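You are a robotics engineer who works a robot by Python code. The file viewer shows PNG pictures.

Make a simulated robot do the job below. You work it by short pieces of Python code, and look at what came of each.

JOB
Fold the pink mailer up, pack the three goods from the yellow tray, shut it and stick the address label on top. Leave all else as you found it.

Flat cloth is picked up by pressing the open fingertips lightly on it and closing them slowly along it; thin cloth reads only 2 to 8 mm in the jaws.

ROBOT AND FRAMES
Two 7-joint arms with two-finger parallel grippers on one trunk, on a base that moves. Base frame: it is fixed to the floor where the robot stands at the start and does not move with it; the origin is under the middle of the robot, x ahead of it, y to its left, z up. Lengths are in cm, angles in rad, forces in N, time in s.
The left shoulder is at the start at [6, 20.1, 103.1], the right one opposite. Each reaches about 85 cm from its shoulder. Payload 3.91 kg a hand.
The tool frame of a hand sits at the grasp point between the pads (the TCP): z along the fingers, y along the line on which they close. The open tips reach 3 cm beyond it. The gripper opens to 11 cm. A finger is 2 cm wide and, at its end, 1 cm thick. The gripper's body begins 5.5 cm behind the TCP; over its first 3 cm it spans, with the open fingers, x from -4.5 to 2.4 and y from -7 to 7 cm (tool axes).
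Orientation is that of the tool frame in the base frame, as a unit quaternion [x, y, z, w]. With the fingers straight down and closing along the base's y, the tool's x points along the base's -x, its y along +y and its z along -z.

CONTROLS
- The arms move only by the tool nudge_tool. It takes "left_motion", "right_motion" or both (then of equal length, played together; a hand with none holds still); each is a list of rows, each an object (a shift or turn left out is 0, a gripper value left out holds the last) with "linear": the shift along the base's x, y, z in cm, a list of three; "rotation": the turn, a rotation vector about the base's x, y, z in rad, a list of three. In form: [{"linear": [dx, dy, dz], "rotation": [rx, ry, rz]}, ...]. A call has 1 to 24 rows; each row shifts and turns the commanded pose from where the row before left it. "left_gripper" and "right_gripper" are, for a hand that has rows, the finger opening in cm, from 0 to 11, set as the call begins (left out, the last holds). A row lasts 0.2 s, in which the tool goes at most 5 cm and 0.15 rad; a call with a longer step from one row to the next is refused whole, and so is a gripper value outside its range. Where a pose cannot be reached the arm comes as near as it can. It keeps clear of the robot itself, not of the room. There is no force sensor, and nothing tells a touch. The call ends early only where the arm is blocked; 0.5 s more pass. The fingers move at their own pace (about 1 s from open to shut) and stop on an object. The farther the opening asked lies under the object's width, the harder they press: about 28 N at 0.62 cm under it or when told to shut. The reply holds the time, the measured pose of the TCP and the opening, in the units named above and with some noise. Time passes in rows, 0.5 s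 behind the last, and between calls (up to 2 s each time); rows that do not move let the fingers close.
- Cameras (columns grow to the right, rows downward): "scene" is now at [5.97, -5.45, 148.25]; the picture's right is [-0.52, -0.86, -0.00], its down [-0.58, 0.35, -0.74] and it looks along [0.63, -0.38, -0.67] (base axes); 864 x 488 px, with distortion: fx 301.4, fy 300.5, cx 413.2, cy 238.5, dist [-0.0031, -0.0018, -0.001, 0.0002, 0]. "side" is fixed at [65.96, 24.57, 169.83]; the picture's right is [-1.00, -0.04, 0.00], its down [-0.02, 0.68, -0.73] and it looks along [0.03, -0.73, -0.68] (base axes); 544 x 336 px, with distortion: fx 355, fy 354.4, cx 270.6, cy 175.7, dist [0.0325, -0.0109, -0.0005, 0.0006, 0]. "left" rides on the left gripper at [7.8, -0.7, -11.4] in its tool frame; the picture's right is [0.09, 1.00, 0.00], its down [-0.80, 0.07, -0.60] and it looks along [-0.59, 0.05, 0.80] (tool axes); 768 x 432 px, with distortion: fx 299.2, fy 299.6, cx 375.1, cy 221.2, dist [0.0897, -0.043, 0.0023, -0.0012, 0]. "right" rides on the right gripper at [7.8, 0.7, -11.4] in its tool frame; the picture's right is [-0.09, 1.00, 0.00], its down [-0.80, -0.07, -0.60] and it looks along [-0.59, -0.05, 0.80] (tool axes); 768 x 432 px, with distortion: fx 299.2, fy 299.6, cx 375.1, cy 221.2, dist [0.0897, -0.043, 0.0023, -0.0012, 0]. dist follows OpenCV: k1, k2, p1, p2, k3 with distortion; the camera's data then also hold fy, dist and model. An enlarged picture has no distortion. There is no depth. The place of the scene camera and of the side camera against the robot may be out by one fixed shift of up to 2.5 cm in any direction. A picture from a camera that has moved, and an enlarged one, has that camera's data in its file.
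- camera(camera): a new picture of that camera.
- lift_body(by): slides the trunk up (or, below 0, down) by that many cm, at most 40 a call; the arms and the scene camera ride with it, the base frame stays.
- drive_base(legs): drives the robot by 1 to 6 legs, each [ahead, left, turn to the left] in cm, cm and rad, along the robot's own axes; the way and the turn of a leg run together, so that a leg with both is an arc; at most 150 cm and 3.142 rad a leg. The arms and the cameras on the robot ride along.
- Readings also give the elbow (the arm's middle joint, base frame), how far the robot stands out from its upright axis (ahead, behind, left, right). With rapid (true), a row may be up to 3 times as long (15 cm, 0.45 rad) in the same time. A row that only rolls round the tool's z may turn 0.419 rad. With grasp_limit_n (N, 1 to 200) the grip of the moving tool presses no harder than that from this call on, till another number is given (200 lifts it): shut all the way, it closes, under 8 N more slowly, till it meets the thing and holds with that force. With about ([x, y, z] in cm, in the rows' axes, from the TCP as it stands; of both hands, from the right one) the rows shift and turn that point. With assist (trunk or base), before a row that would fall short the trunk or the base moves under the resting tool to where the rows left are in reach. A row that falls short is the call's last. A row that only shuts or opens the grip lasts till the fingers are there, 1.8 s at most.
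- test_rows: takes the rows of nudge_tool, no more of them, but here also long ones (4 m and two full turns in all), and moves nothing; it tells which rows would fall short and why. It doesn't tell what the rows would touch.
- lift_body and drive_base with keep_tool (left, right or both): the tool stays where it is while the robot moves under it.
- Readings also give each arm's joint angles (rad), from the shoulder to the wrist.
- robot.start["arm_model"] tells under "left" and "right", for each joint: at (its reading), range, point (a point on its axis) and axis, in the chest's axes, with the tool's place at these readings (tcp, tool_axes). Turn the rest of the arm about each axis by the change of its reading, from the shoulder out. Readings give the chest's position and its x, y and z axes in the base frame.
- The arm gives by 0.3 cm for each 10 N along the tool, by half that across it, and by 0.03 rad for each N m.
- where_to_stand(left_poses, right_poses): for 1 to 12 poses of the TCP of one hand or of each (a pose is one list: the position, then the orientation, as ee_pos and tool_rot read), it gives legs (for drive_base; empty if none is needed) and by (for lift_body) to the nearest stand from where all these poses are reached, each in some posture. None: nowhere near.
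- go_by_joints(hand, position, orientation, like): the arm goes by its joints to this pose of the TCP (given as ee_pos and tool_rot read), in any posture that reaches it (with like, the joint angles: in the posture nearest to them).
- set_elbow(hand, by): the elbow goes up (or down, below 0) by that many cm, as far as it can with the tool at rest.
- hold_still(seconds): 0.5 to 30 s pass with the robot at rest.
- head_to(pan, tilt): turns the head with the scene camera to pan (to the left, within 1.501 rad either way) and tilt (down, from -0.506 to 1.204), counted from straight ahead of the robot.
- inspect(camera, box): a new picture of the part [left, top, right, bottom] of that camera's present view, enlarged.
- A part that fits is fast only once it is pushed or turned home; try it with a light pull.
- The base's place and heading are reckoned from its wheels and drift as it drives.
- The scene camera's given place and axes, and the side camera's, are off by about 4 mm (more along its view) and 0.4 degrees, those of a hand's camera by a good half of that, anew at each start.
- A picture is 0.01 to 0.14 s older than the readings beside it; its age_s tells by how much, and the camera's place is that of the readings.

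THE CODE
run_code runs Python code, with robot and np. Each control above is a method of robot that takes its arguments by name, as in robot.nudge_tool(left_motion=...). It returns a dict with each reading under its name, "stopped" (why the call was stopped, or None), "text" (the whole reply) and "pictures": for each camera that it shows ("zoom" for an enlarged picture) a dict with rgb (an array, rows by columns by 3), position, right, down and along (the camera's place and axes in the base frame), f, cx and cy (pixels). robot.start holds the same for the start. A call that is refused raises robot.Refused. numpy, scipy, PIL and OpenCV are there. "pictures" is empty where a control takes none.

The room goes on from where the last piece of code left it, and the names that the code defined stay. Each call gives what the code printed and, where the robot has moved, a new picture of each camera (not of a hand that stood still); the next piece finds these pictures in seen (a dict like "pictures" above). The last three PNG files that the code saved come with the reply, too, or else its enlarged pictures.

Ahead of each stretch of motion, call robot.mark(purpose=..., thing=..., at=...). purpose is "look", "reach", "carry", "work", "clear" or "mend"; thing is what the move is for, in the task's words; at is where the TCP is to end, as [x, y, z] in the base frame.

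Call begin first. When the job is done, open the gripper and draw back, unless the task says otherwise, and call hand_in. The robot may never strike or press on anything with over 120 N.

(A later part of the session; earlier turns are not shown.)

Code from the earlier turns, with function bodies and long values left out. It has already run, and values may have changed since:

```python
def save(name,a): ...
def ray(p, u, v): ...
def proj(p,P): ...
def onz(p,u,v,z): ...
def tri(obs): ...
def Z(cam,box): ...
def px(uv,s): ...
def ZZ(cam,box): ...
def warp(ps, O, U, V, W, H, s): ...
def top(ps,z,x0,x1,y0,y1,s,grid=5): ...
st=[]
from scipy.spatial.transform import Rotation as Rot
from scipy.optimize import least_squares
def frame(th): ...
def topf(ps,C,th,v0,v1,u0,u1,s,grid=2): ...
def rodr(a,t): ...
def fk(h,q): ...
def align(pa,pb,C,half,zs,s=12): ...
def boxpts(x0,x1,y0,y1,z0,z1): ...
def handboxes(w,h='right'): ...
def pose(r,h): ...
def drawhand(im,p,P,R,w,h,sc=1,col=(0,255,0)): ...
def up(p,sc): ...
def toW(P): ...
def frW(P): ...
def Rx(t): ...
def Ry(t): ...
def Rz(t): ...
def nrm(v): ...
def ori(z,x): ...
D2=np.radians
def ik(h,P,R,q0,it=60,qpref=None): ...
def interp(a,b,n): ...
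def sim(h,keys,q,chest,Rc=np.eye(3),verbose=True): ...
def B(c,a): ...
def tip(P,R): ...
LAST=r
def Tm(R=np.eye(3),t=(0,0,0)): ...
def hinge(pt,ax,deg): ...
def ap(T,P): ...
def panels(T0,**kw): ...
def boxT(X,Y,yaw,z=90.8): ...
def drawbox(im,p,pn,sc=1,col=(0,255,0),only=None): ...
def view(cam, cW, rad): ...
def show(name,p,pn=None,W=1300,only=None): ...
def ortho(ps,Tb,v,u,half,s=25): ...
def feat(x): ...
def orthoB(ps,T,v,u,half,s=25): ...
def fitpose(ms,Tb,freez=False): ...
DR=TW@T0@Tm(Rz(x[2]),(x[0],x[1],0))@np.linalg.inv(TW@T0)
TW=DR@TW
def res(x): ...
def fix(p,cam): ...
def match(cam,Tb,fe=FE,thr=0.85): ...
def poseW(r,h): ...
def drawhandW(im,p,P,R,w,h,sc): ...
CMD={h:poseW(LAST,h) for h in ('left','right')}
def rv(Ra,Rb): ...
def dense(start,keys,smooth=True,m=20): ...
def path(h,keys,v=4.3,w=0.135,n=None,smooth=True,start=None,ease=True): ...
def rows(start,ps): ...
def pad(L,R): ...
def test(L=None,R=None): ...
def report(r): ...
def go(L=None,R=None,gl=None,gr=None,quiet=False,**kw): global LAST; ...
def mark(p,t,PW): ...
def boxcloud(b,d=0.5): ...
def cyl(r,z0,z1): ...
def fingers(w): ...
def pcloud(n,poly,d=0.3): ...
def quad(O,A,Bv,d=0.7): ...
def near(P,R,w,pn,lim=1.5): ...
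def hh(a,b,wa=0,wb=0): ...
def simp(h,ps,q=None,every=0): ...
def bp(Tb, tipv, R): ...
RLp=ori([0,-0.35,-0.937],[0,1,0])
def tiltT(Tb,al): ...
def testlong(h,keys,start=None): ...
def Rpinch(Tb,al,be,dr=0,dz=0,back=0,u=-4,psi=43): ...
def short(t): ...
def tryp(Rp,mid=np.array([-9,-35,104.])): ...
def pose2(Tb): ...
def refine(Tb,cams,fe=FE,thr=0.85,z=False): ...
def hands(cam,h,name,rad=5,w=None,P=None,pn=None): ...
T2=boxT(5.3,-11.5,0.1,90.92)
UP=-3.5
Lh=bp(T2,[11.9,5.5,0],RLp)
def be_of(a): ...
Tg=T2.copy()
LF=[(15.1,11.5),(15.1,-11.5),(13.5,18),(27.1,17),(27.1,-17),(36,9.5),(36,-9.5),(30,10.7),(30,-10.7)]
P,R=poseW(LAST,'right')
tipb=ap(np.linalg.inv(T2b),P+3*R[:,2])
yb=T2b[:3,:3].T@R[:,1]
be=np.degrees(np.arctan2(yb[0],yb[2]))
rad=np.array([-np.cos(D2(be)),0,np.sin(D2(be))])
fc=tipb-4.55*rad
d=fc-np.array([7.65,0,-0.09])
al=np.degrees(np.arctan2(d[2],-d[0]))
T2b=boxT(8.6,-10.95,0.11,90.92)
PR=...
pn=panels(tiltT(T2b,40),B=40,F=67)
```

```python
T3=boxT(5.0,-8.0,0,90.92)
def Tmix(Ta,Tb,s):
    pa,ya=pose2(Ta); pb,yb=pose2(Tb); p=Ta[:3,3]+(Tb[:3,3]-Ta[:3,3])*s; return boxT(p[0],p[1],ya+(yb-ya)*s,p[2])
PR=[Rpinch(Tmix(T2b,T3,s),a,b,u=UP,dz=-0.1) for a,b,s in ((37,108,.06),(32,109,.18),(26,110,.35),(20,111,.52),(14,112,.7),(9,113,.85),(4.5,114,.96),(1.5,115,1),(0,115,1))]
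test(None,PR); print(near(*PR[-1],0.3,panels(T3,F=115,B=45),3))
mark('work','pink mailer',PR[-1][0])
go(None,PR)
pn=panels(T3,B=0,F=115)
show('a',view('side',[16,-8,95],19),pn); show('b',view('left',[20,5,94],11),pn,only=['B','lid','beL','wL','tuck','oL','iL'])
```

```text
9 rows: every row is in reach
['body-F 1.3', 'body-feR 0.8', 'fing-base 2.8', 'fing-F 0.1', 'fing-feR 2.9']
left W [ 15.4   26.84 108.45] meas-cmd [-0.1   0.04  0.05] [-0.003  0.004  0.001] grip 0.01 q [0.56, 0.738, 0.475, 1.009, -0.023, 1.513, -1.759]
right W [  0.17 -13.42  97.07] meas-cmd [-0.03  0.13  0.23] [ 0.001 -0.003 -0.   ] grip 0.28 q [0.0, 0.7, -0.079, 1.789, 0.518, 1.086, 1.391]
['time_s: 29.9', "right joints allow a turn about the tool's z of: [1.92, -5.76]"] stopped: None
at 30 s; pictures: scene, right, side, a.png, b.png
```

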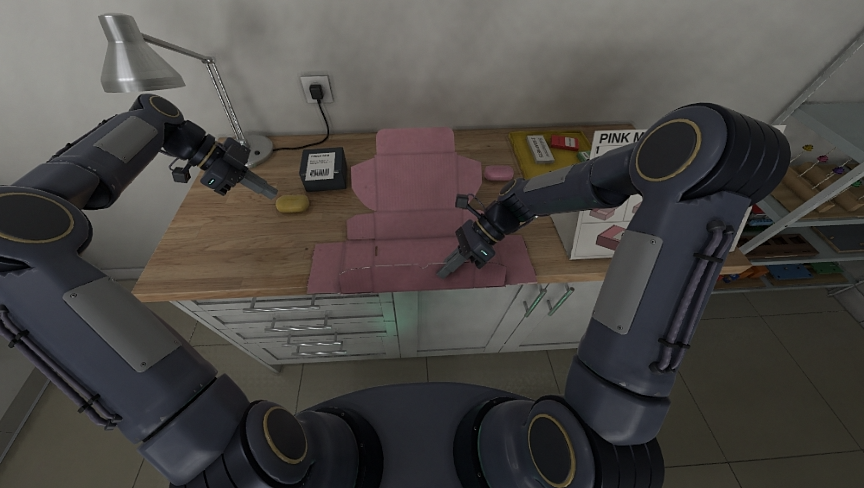

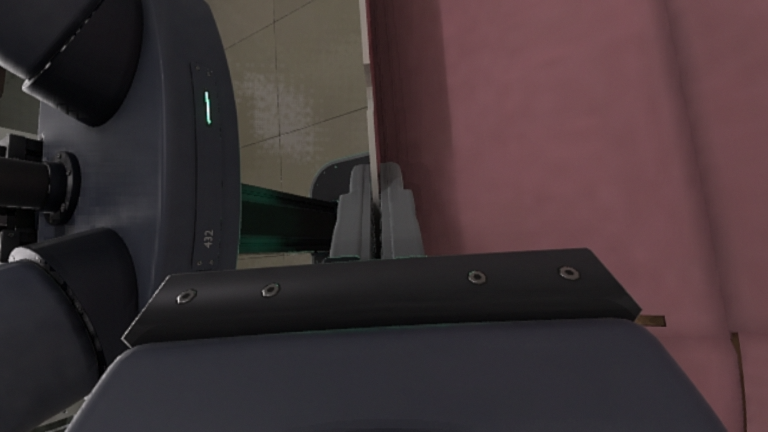

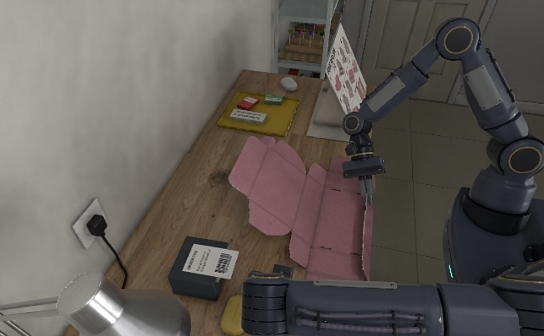

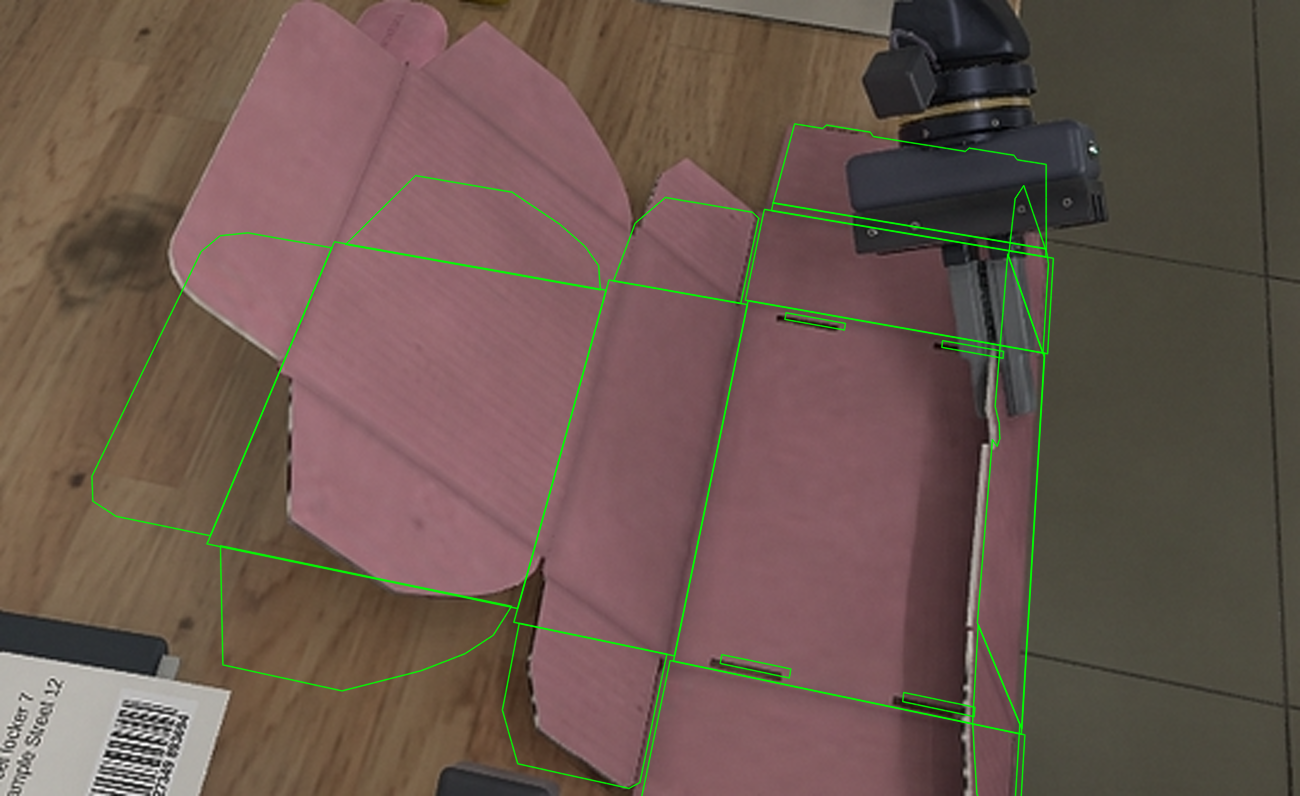

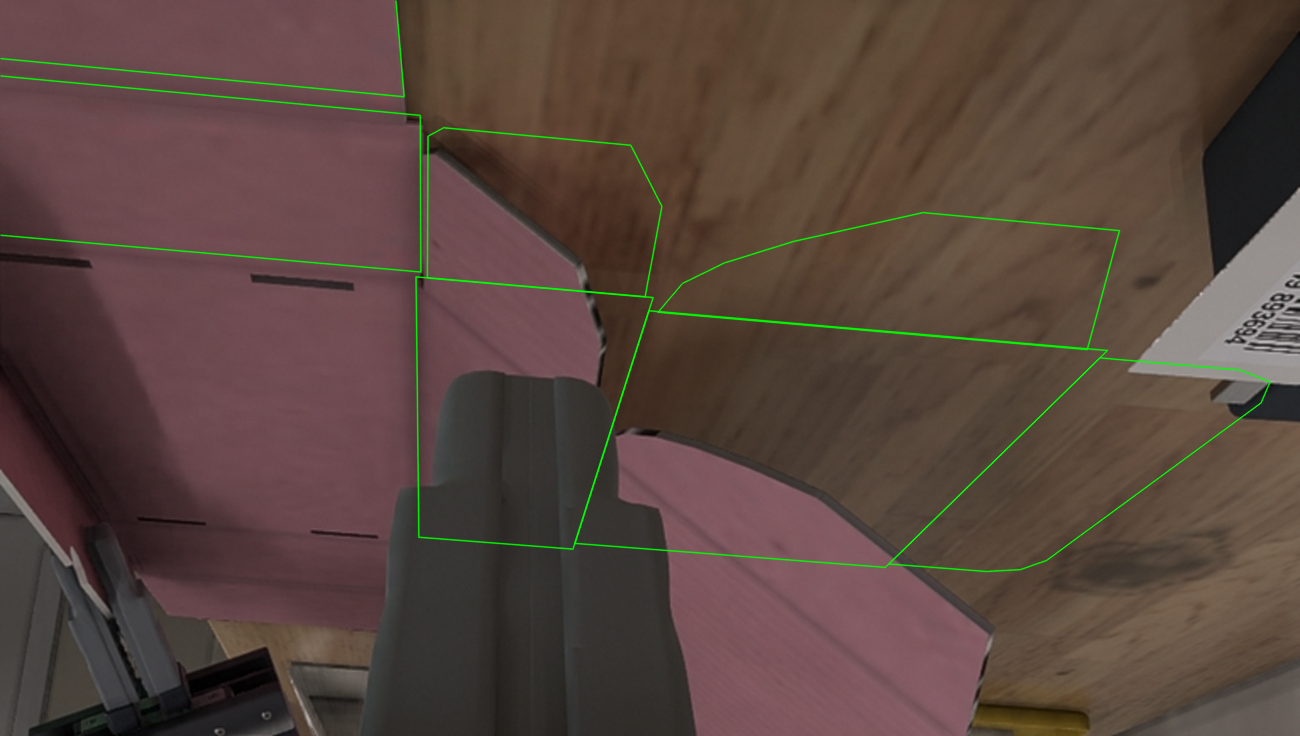

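```python
def fitang(obs,Tb,ang,free,fpose=False):
    # obs: (picture, scale, (px,py), panel, (v,u))
    def mk(x):
        a=dict(ang); a.update(dict(zip(free,x[:len(free)])))
        T=Tb@Tm(Rz(x[-1]),(x[-3],x[-2],0)) if fpose else Tb
        return T,a
    def res(x):
        T,a=mk(x); pn=panels(T,**a); out=[]
        for p,sc,uv,n,vu in obs:
            P=ap(TW@pn[n][0],[*vu,0]); out.append(np.cross(P-p['position'],ray(p,*px(uv,sc))))
        return np.concatenate(out)
    x0=[ang.get(k,0) for k in free]+([0,0,0] if fpose else [])
    s=least_squares(res,np.array(x0,float)); T,a=mk(s.x)
    print({k:round(float(a[k]),1) for k in free},pose2(T),'res',np.linalg.norm(s.fun.reshape(-1,3),axis=1).round(2)); return T,a
p=view('side',[16,-8,95],19); sc=1300/544
obs=[(p,sc,(291,518),'wL',(27.15,17.1)),(p,sc,(486,22),'wR',(27.15,-17.1)),(p,sc,(279,369),'lid',(30.05,10.75)),(p,sc,(537,724),'beL',(13.25,18.8)),(p,sc,(687,158),'beR',(13.25,-18.8)),(p,sc,(542,560),'B',(15.05,11.0)),(p,sc,(750,671),'base',(4.05,11.2)),(p,sc,(809,323),'base',(4.05,-11.2))]
T3m,A=fitang(obs,T3,dict(B=33,F=115),['B','lid'],True)
show('a',p,panels(T3m,**A))
```

```text
{'B': 36.0, 'lid': 1.3} (array([ 5.18, -7.72, 90.92]), -0.0033) res [0.13 0.12 0.12 0.17 0.04 0.13 0.07 0.13]
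at 30 s; pictures: a.png
```

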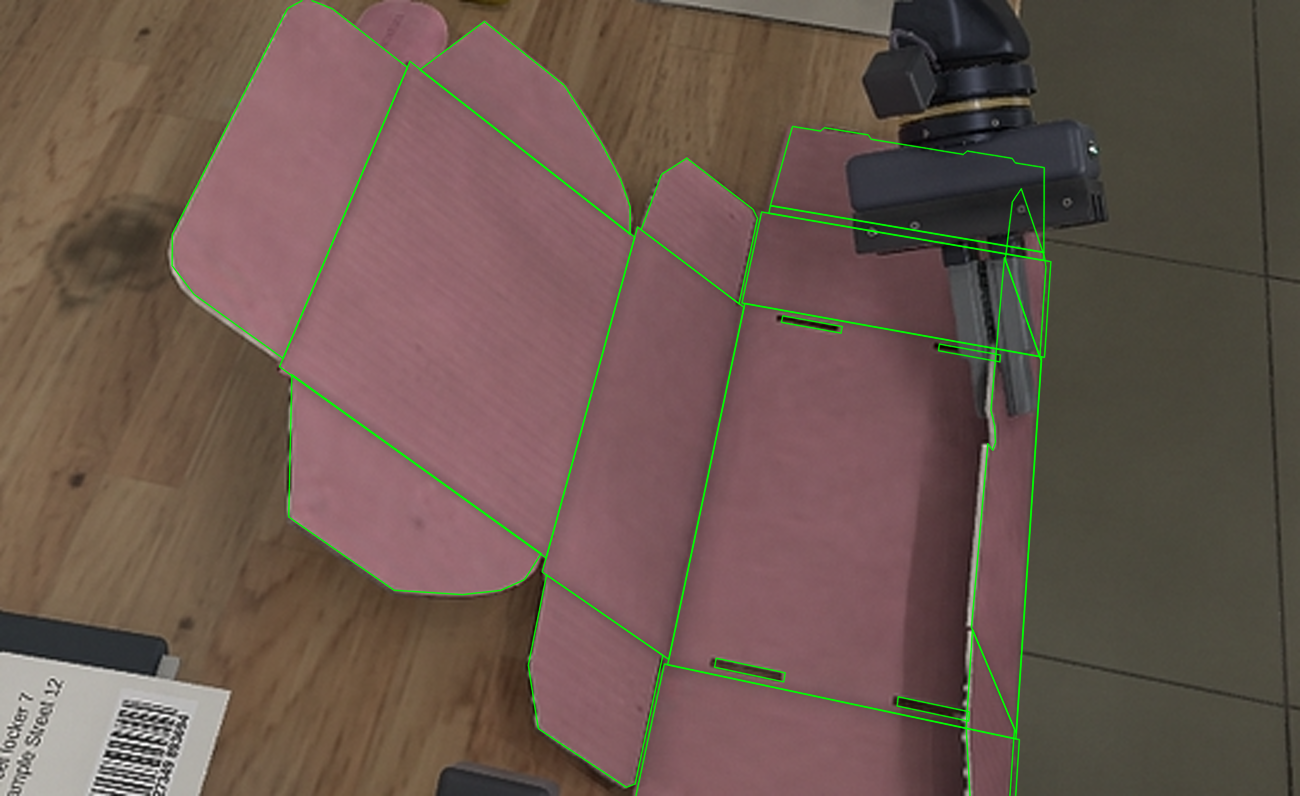

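```python
PR=[Rpinch(T3,0,b,u=UP,dz=-0.1) for b in (111,105,99,94,91)]
mark('work','pink mailer',PR[-1][0])
go(None,PR,quiet=True)
mark('clear','pink mailer',PR[-1][0])
go(None,[PR[-1]],gr=7)
A['F']=90
show('a',view('side',[2,-6,95],13),panels(T3m,**A)); show('b',view('left',[0,5,94],10),panels(T3m,**A),only=['F','feL','base'])
```

```text
left W [ 15.41  26.83 108.45] meas-cmd [-0.09  0.03  0.05] [-0.003  0.004  0.001] grip 0.01 q [0.56, 0.738, 0.475, 1.007, -0.023, 1.513, -1.759]
right W [ -2.5  -13.36  97.65] meas-cmd [0.03 0.18 0.18] [0.001 0.001 0.002] grip 6.99 q [0.079, 0.497, 0.033, 2.108, 0.644, 0.674, 0.997]
['time_s: 32.8', "right joints allow a turn about the tool's z of: [2.269, -5.585]"] stopped: None
at 33 s; pictures: scene, right, side, a.png, b.png
```

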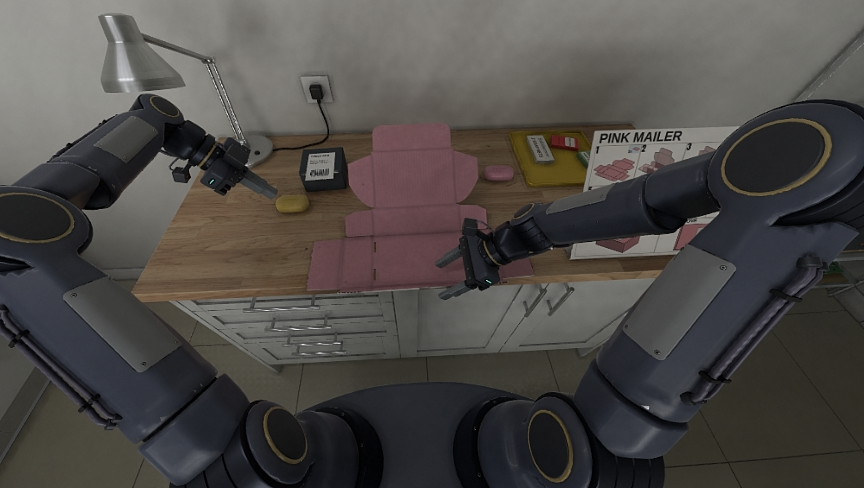

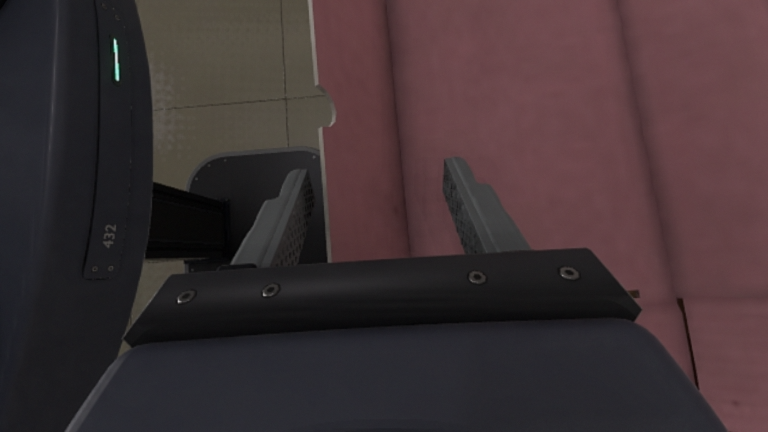

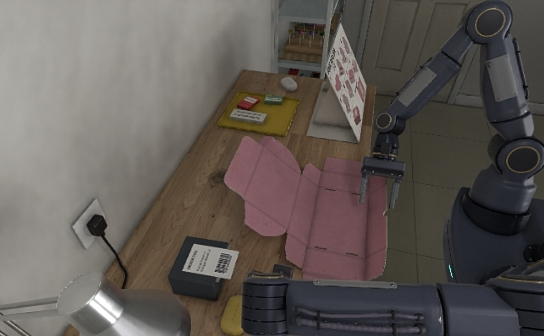

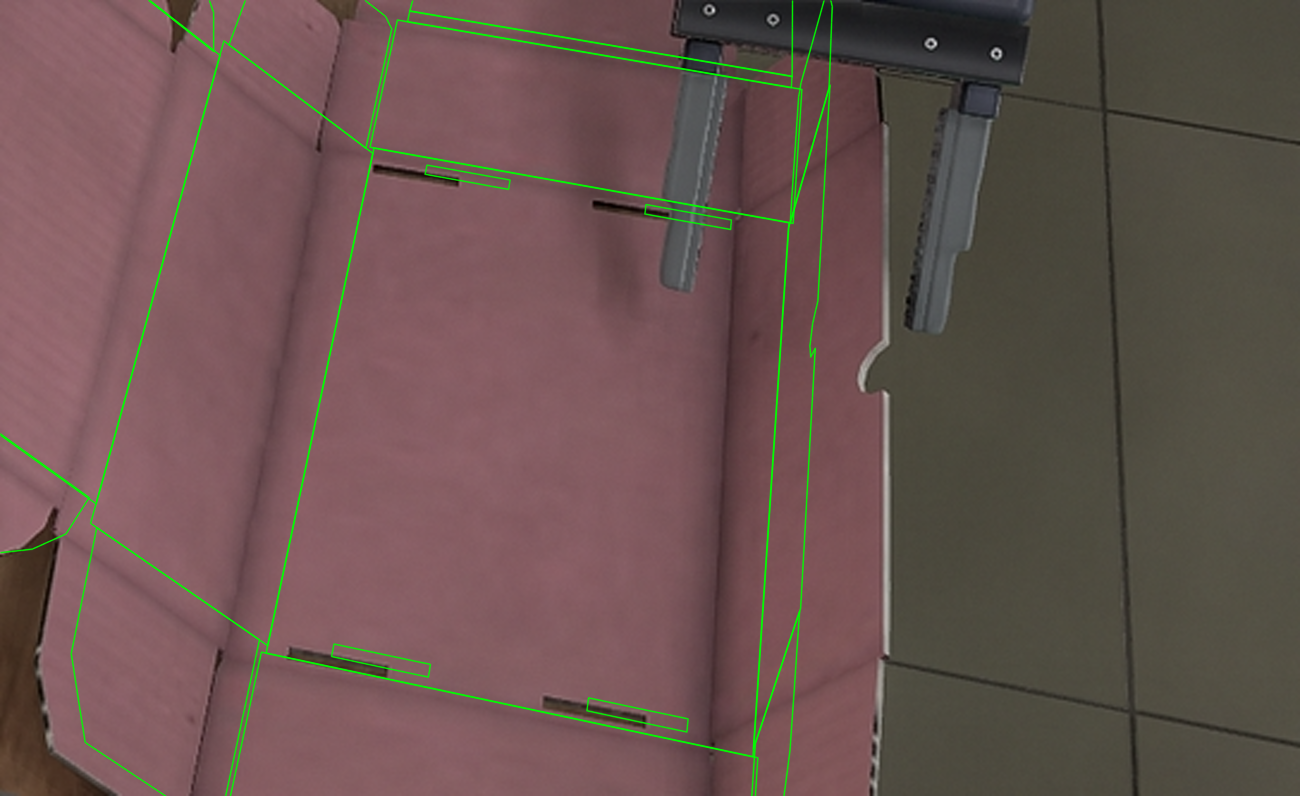

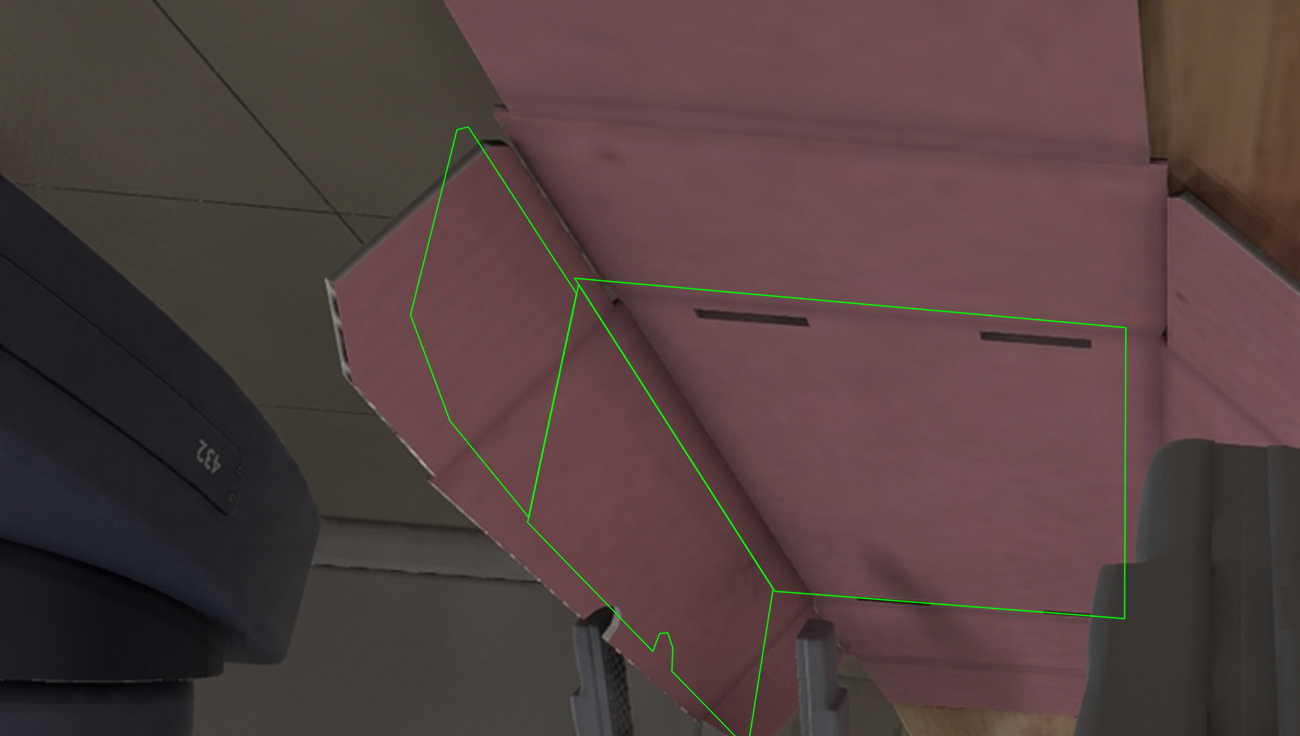

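```python
p=view('side',[2,-6,95],13); sc=1300/544
obs=[(p,sc,(338,662),'base',(4.05,11.2)),(p,sc,(594,711),'base',(-4.05,11.2)),(p,sc,(416,176),'base',(4.05,-11.2)),(p,sc,(883,655),'F',(-14.9,11.55)),(p,sc,(883,393),'F',(-14.9,1.05)),(p,sc,(883,343),'F',(-14.9,-1.05)),(p,sc,(52,748),'beL',(13.25,18.8)),(p,sc,(174,45),'B',(15.05,-11.0))]
T4,A=fitang(obs,T3m,dict(B=36,F=60),['B','F'],True)
T4=refine(T4,['side','scene'],fe=[(4.05,11.2),(-4.05,11.2),(4.05,-11.2),(7.1,27),(-7.1,27)])
p=view('side',[16,-8,97],19); show('a',p,panels(T4,**A))
```

```text
{'B': 40.3, 'F': 56.2} (array([ 6.81, -7.33, 90.92]), 0.0209) res [0.07 0.06 0.05 0.05 0.11 0.06 0.05 0.11]
side 3 (array([ 6.73, -7.37, 90.92]), 0.0283) 0.005
scene 3 (array([ 6.66, -7.45, 90.92]), 0.0259) 0.016
all (array([ 6.72, -7.42, 90.92]), 0.0283) 0.027
at 33 s; pictures: a.png
```

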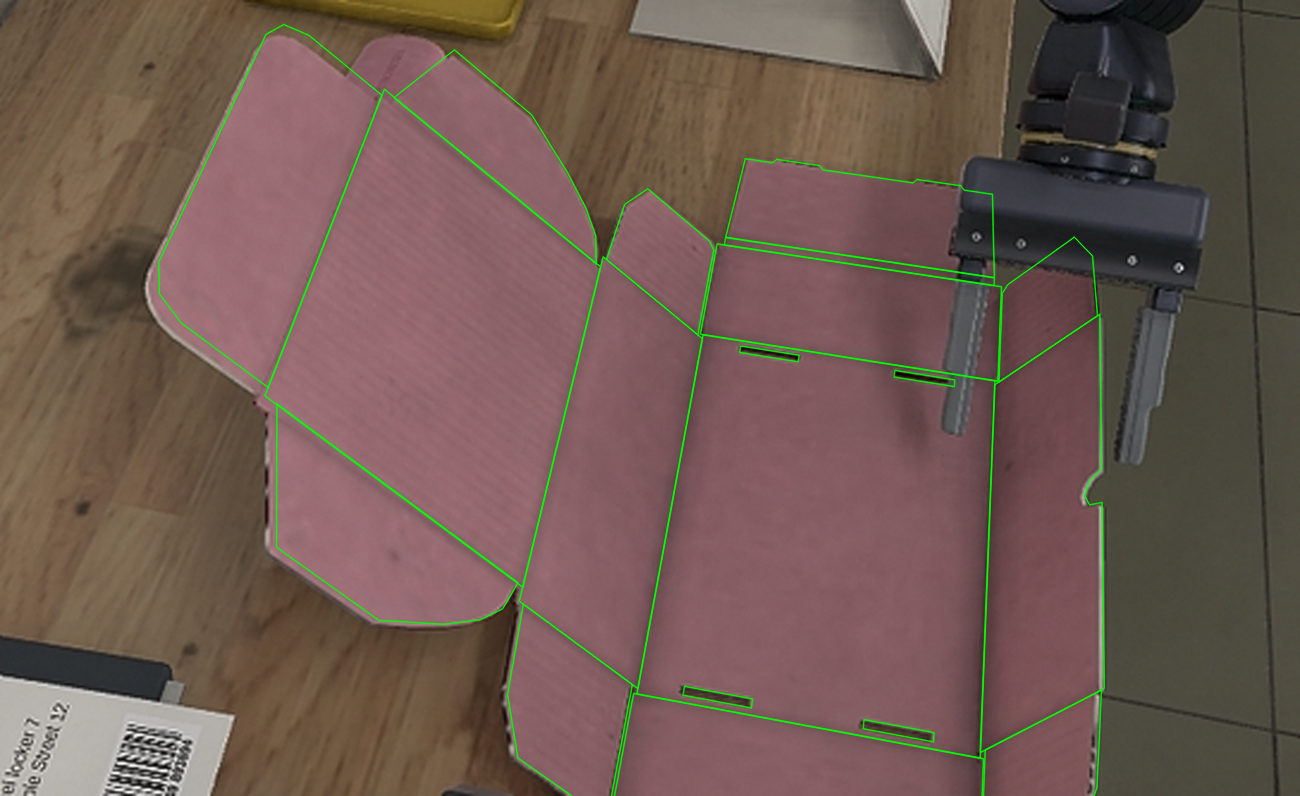

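```python
A.update(B=38.5,F=56,lid=0)
def Lhold(Tb,v,u,R=RLp,press=0.33):
    P,Rw=bp(Tb,[v,u,0],R); low=(fingers(0)@Rw.T)[:,2].min(); P[2]=91.22-low-press; return P,Rw
print('check',Lhold(T2,11.9,5.5)[0],Lh[0])
Lh=Lhold(T4,1.8,2.0)
PL=path('left',[(Lh[0]+[0.8,6,8],Rot.from_rotvec(rv(CMD['left'][1],Lh[1])*0.8).as_matrix()@CMD['left'][1]),(Lh[0]+[0,0.2,1.0],Lh[1])])+[(Lh[0]+[0,0,0.4],Lh[1]),Lh]
RR=Rpinch(T4,0,90,u=UP)[1]; print(T4[:3,:3].T@RR)
def Rpush(th,r=5.3,w=7,u=-3.5):
    t=D2(th)
    if th<90: c=np.array([-7.25*np.cos(t)-0.15,0,7.25*np.sin(t)-(7.25-r)])
    else: c=np.array([-np.cos(t),0,np.sin(t)])*r+0.15*np.array([-np.sin(t),0,-np.cos(t)])
    C=ap(T4,c+[-7.65,u,-0.12])
    sy=-np.sign(RR[0,1])
    return (C-RR@np.array([-1,sy*w/2,3]),RR)
ths=[52,62,72,82,90,100,110,120,130,140,146,150]
PR=[Rpush(t) for t in ths]
print(CMD['right'][0],PR[0][0])
for p in PL[::2]: print(near(*p,0,panels(T4,**A),2),hh(p,CMD['right'],0,7))
for t,p in zip(ths,PR): print(t,near(*p,7,panels(T4,**dict(A,F=t)),1.5),hh(Lh,p,0,7),near(*Lh,0,panels(T4,**dict(A,F=t)),1.5))
test(PL,None); test(None,PR)
```

```text
check [16.48666526 -3.79494997 94.05025901] [16.48666526 -3.79494997 94.19034105]
[[-3.99094901e-17  1.00000000e+00  4.79684282e-17]
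 [ 7.31353702e-01  1.74722218e-18  6.81998360e-01]
 [ 6.81998360e-01  6.12323400e-17 -7.31353702e-01]]
[ -2.5322999  -13.54599508  97.47303395] [ -1.90461626 -12.48374904  97.43913743]
[] 36.2
[] 28.5
[] 20.7
[] 13.1
[] 8.0
['fing-base 0.4', 'fing-TABLE 0.7'] 7.3
52 ['fing-F 0.2'] 6.2 ['fing-base 0.1', 'fing-TABLE 0.3']
62 ['fing-F 0.2'] 5.6 ['fing-base 0.1', 'fing-TABLE 0.3']
72 ['fing-F 0.2'] 5.0 ['fing-base 0.1', 'fing-TABLE 0.3']
82 ['fing-F 0.2'] 4.6 ['fing-base 0.1', 'fing-TABLE 0.3']
90 ['fing-F 0.2'] 4.6 ['fing-base 0.1', 'fing-TABLE 0.3']
100 ['fing-F 0.1'] 4.6 ['fing-base 0.1', 'fing-TABLE 0.3']
110 ['fing-F 0.1'] 4.8 ['body-F 1.3', 'fing-base 0.1', 'fing-TABLE 0.3']
120 ['fing-F 0.1'] 4.6 ['body-F 1.2', 'fing-base 0.1', 'fing-TABLE 0.3']
130 ['fing-F 0.1'] 4.5 ['fing-base 0.1', 'fing-TABLE 0.3']
140 ['fing-F 0.1'] 4.2 ['fing-base 0.1', 'fing-TABLE 0.3']
146 ['fing-F 0.1'] 4.1 ['fing-base 0.1', 'fing-TABLE 0.3']
150 ['fing-F 0.1'] 4.1 ['fing-base 0.1', 'fing-TABLE 0.3']
12 rows: every row is in reach
12 rows: every row is in reach
at 33 s; pictures: scene, side
```

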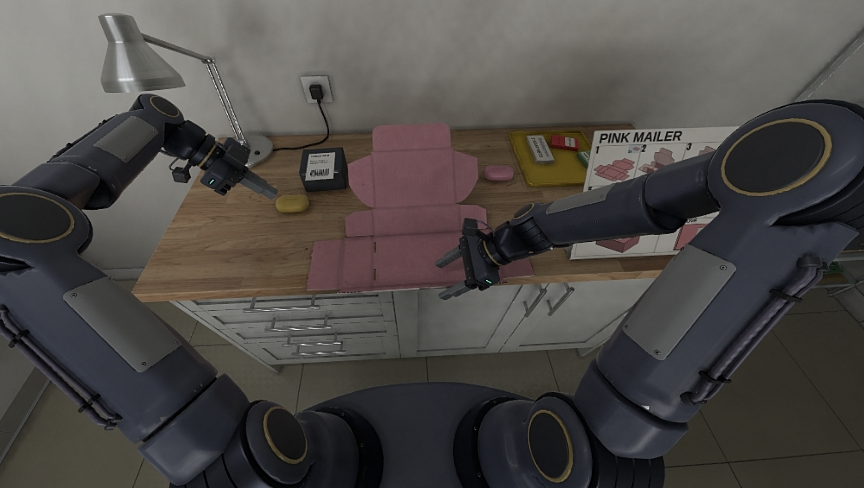

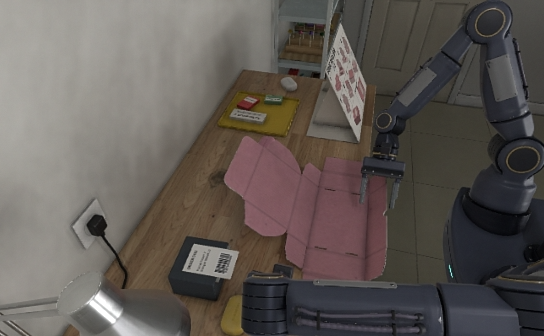

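```python
Lh=Lhold(T4,1.8,2.0,press=0.25)
PL=path('left',[(Lh[0]+[0.8,6,8],Rot.from_rotvec(rv(CMD['left'][1],Lh[1])*0.8).as_matrix()@CMD['left'][1]),(Lh[0]+[0,0.2,1.0],Lh[1])])+[(Lh[0]+[0,0,0.4],Lh[1]),Lh]
mark('reach','pink mailer',Lh[0])
go(PL,None)
mark('work','pink mailer',PR[-1][0])
go(None,PR)
show('a',view('side',[4,-6,93],12),panels(T4,**dict(A,F=150)))
```

```text
left W [ 8.22 -4.41 94.46] meas-cmd [-0.21 -0.08  0.33] [-0.002  0.003 -0.003] grip 0.01 q [-0.099, 0.848, 0.286, 1.635, -0.328, 0.696, -1.002]
right W [ -2.54 -13.42  97.66] meas-cmd [-0.01  0.12  0.19] [0.001 0.001 0.002] grip 6.99 q [0.079, 0.497, 0.033, 2.108, 0.644, 0.674, 0.995]
['time_s: 35.5', "left joints allow a turn about the tool's z of: [2.443, -5.061]"] stopped: None
left W [ 8.25 -4.45 94.45] meas-cmd [-0.18 -0.13  0.32] [-0.003 -0.004  0.005] grip 0.01 q [-0.098, 0.85, 0.286, 1.637, -0.33, 0.688, -1.004]
right W [  7.04 -12.2   97.16] meas-cmd [-0.18  0.03  0.7 ] [0.008 0.022 0.005] grip 7.06 q [0.016, 0.709, -0.003, 1.73, 0.567, 0.834, 1.124]
['time_s: 38.3', "right joints allow a turn about the tool's z of: [2.269, -5.411]"] stopped: None
at 38 s; pictures: scene, right, left, side, a.png
```

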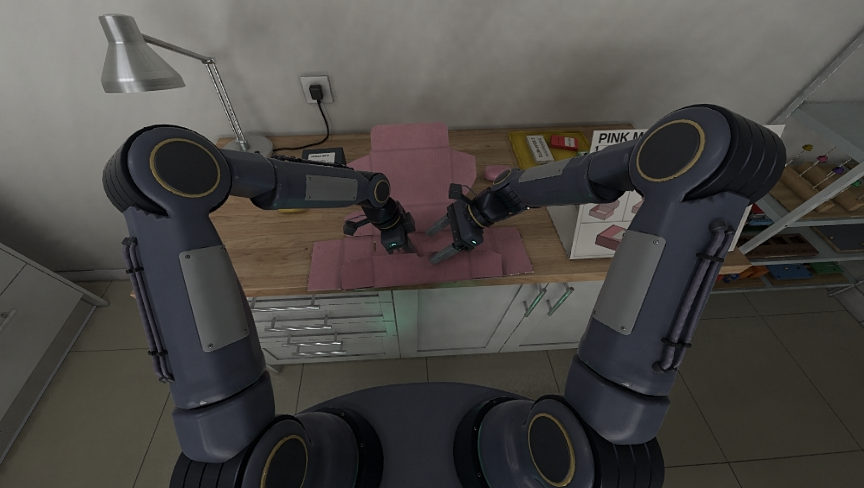

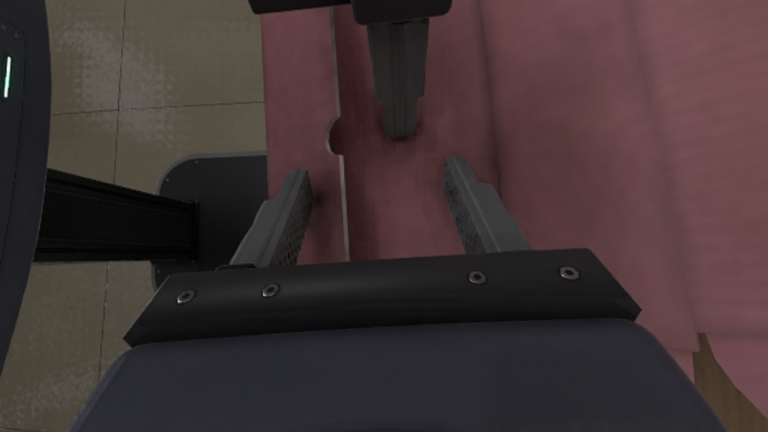

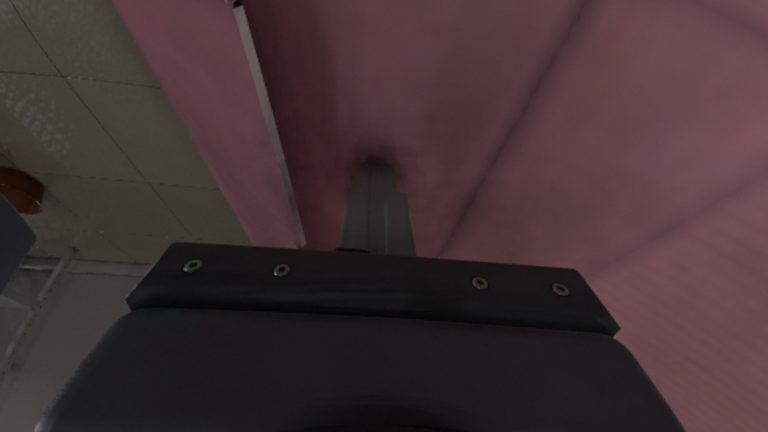

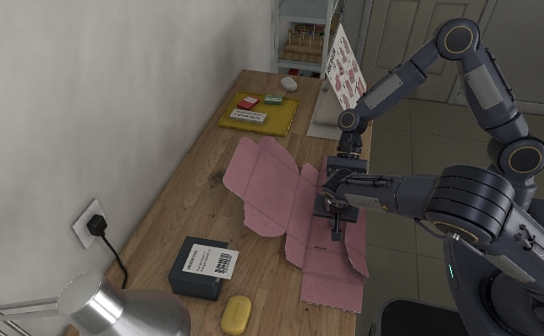

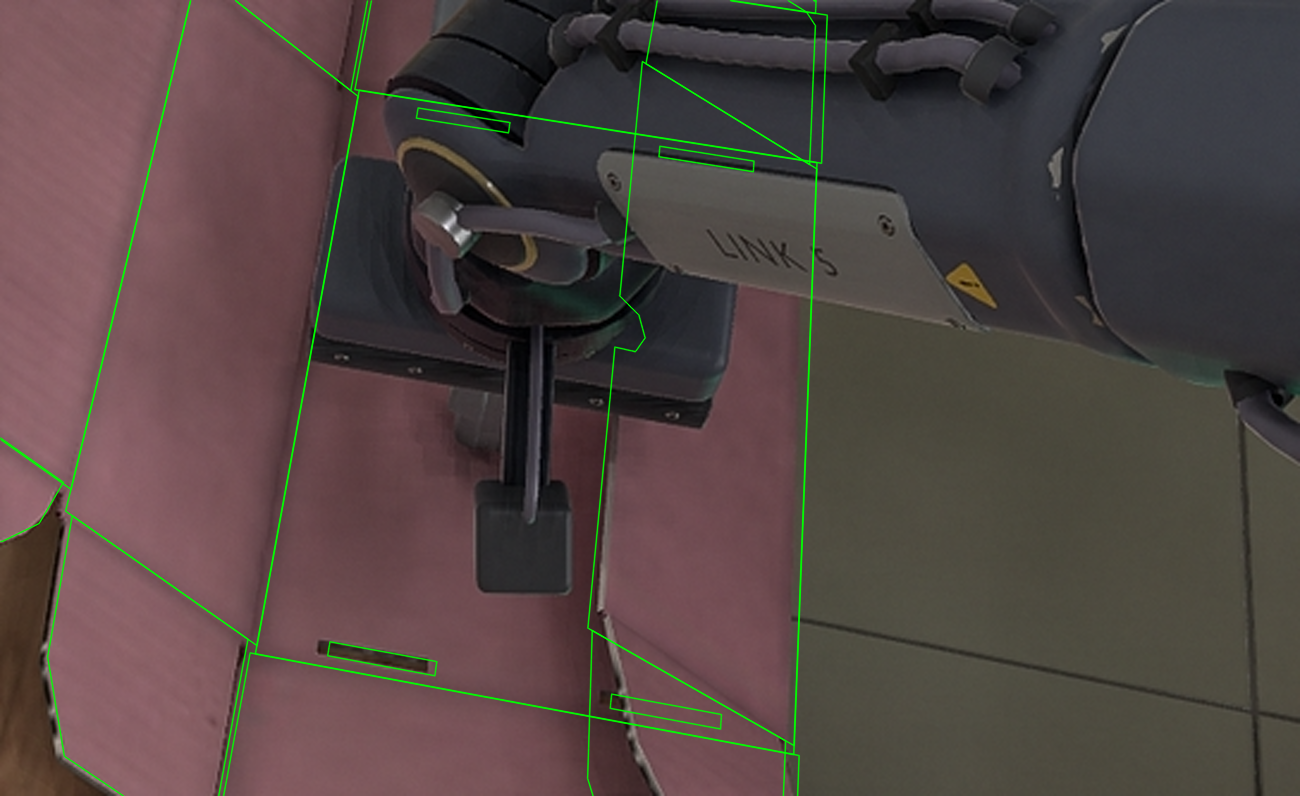

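```python
p=view('side',[4,-6,93],12); sc=1300/544
obs=[(p,sc,(374,657),'base',(4.05,11.2)),(p,sc,(600,611),'F',(-14.9,11.55))]
T5=T4@Tm(t=(0.3,0.05,0))
_,A1=fitang(obs,T5,dict(A,F=140),['F'])
show('b',view('side',[2,6,93],6),panels(T5,**A1),only=['F','feL','oL'])
PR=[Rpush(t) for t in (142,130,117,104,92,80,68,56,48)]
mark('clear','pink mailer',PR[-1][0])
go(None,PR)
show('a',view('side',[0,0,93],12),panels(T5,**dict(A,F=70)))
```

```text
{'F': 142.2} (array([ 7.02, -7.36, 90.92]), 0.0283) res [0.08 0.05]
left W [ 8.26 -4.45 94.45] meas-cmd [-0.17 -0.12  0.32] [-0.002 -0.     0.002] grip 0.01 q [-0.099, 0.848, 0.286, 1.639, -0.328, 0.689, -1.002]
right W [ -2.27 -12.5   97.29] meas-cmd [ 0.02 -0.01  0.18] [ 0.001  0.003 -0.002] grip 6.98 q [0.061, 0.522, 0.045, 2.101, 0.651, 0.651, 0.979]
['time_s: 41.4', "right joints allow a turn about the tool's z of: [2.269, -5.585]"] stopped: None
at 41 s; pictures: scene, right, side, b.png, a.png
```

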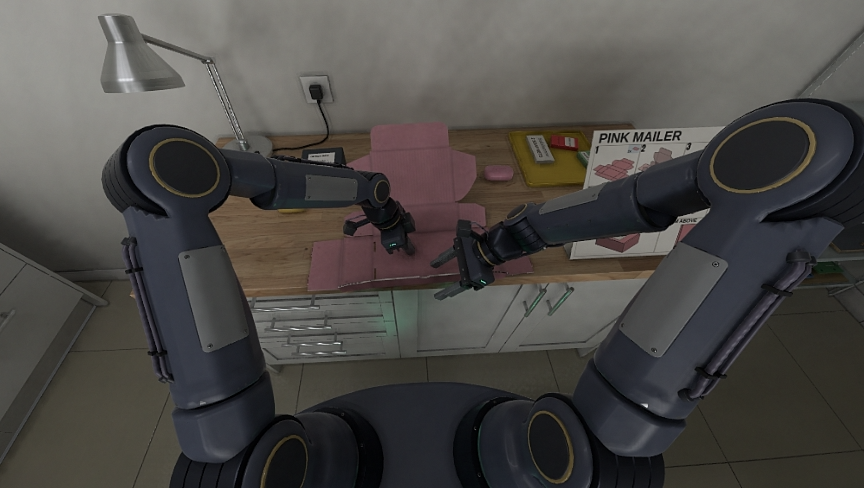

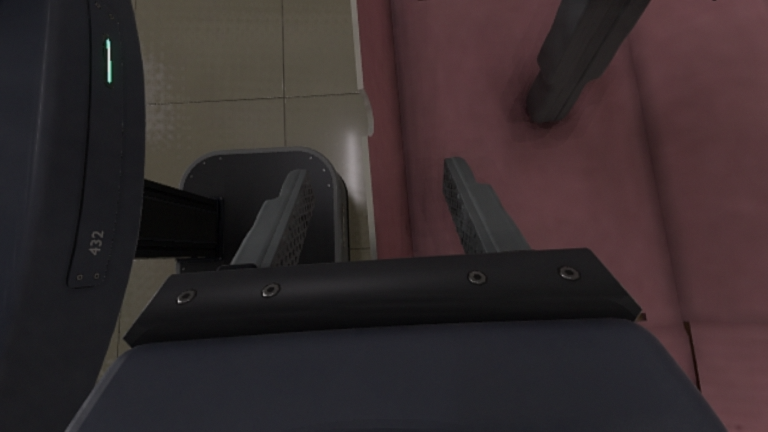

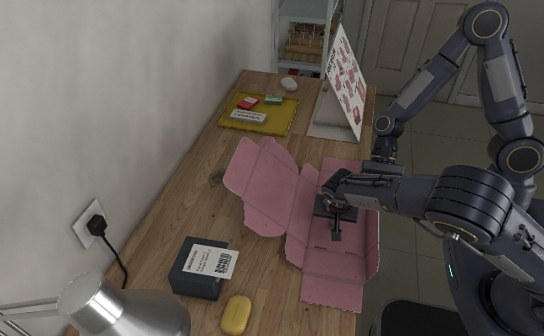

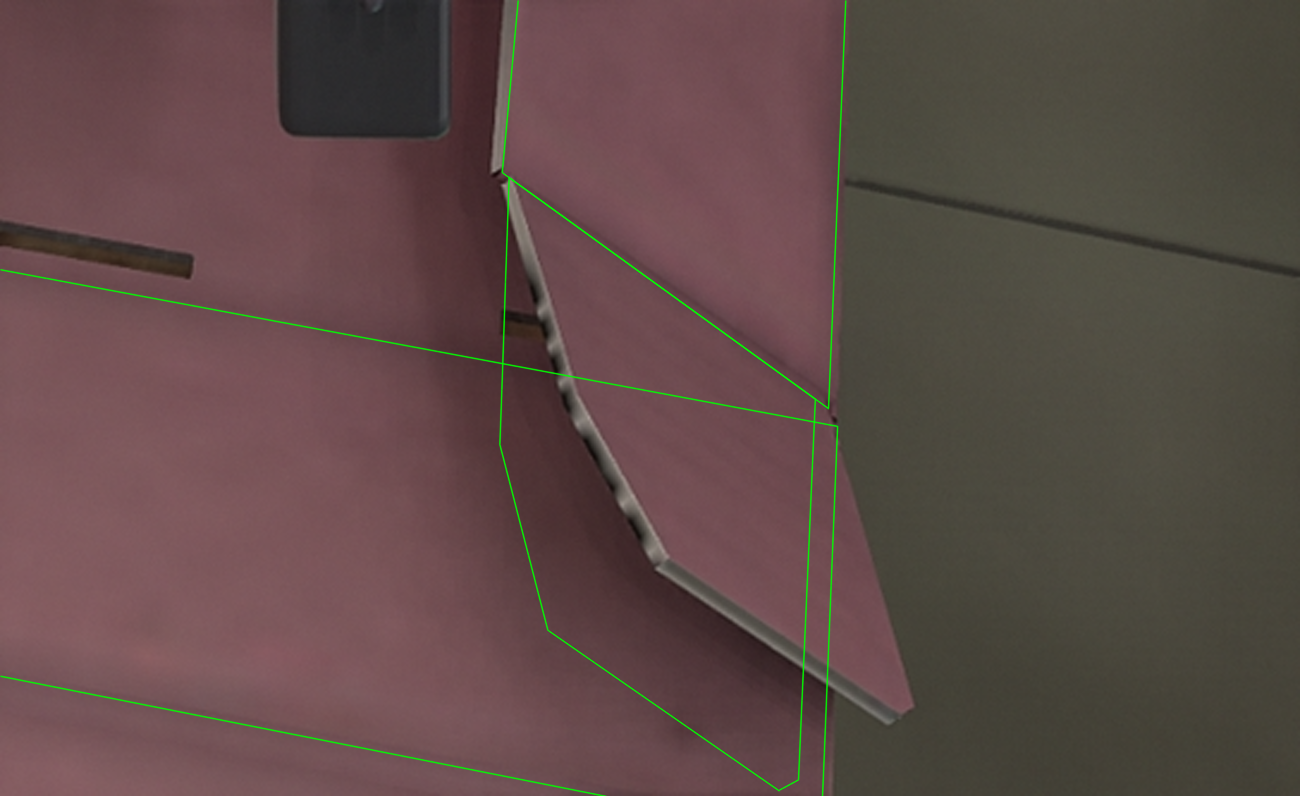

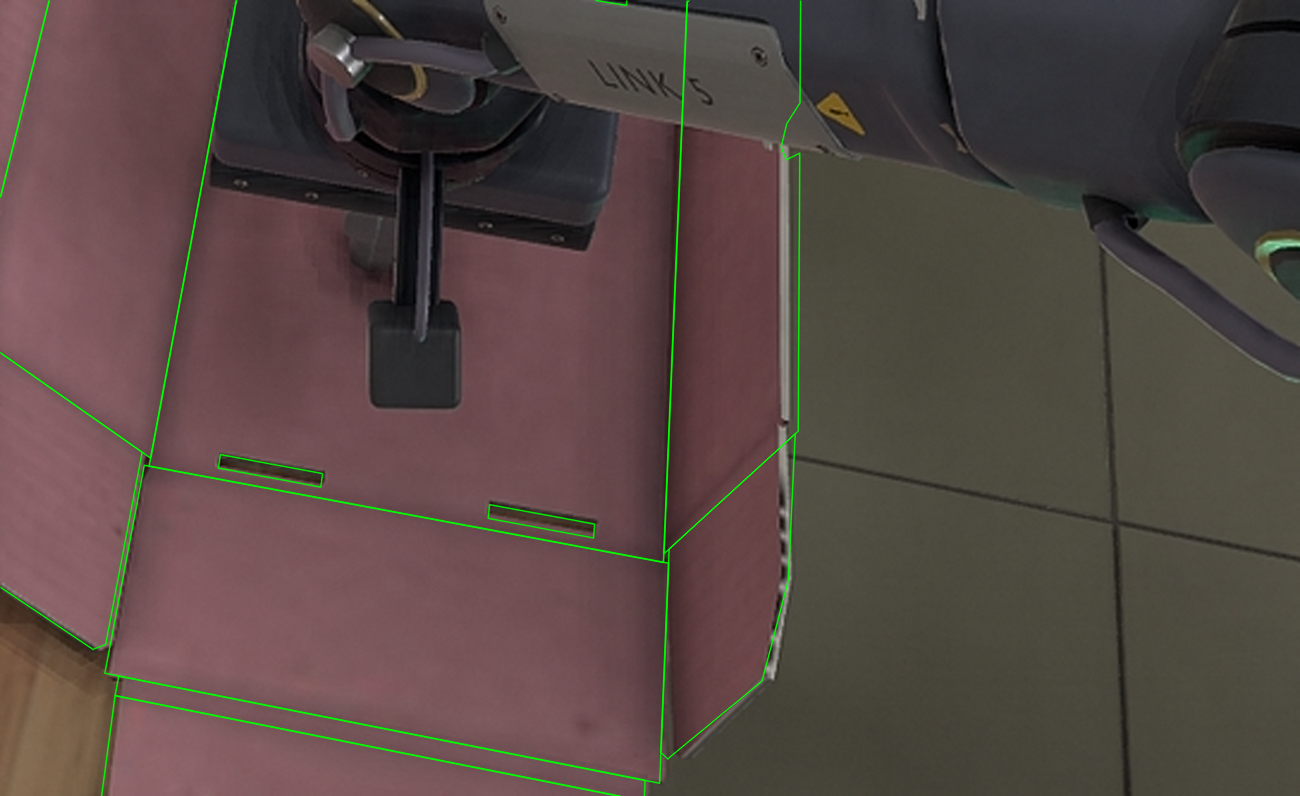

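```python
p=view('side',[0,0,93],12); sc=1300/544
_,A=fitang([(p,sc,(781,423),'F',(-14.9,11.55)),(p,sc,(781,146),'F',(-14.9,1.05))],T5,dict(A,F=74),['F'])
d1=view('side',[35,19,96],8); show('a',d1)
d2=st[0]
for q in st:
    uv=proj(q,ap(np.linalg.inv(DR),frW([35,19,96.5])))[0]; print(uv.round(0))
d3=view('scene',[35,19,96],9); show('b',d3)
```

```text
{'F': 74.5} (array([ 7.02, -7.36, 90.92]), 0.0283) res [0.04 0.04]
[247. 298.]
[248. -74.]
[ 248. -444.]
[-411.  298.]
[-412.  -74.]
[-409. -444.]
[-1069.   298.]
[-1067.   -74.]
[-1061.  -443.]
at 41 s; pictures: a.png, b.png
```

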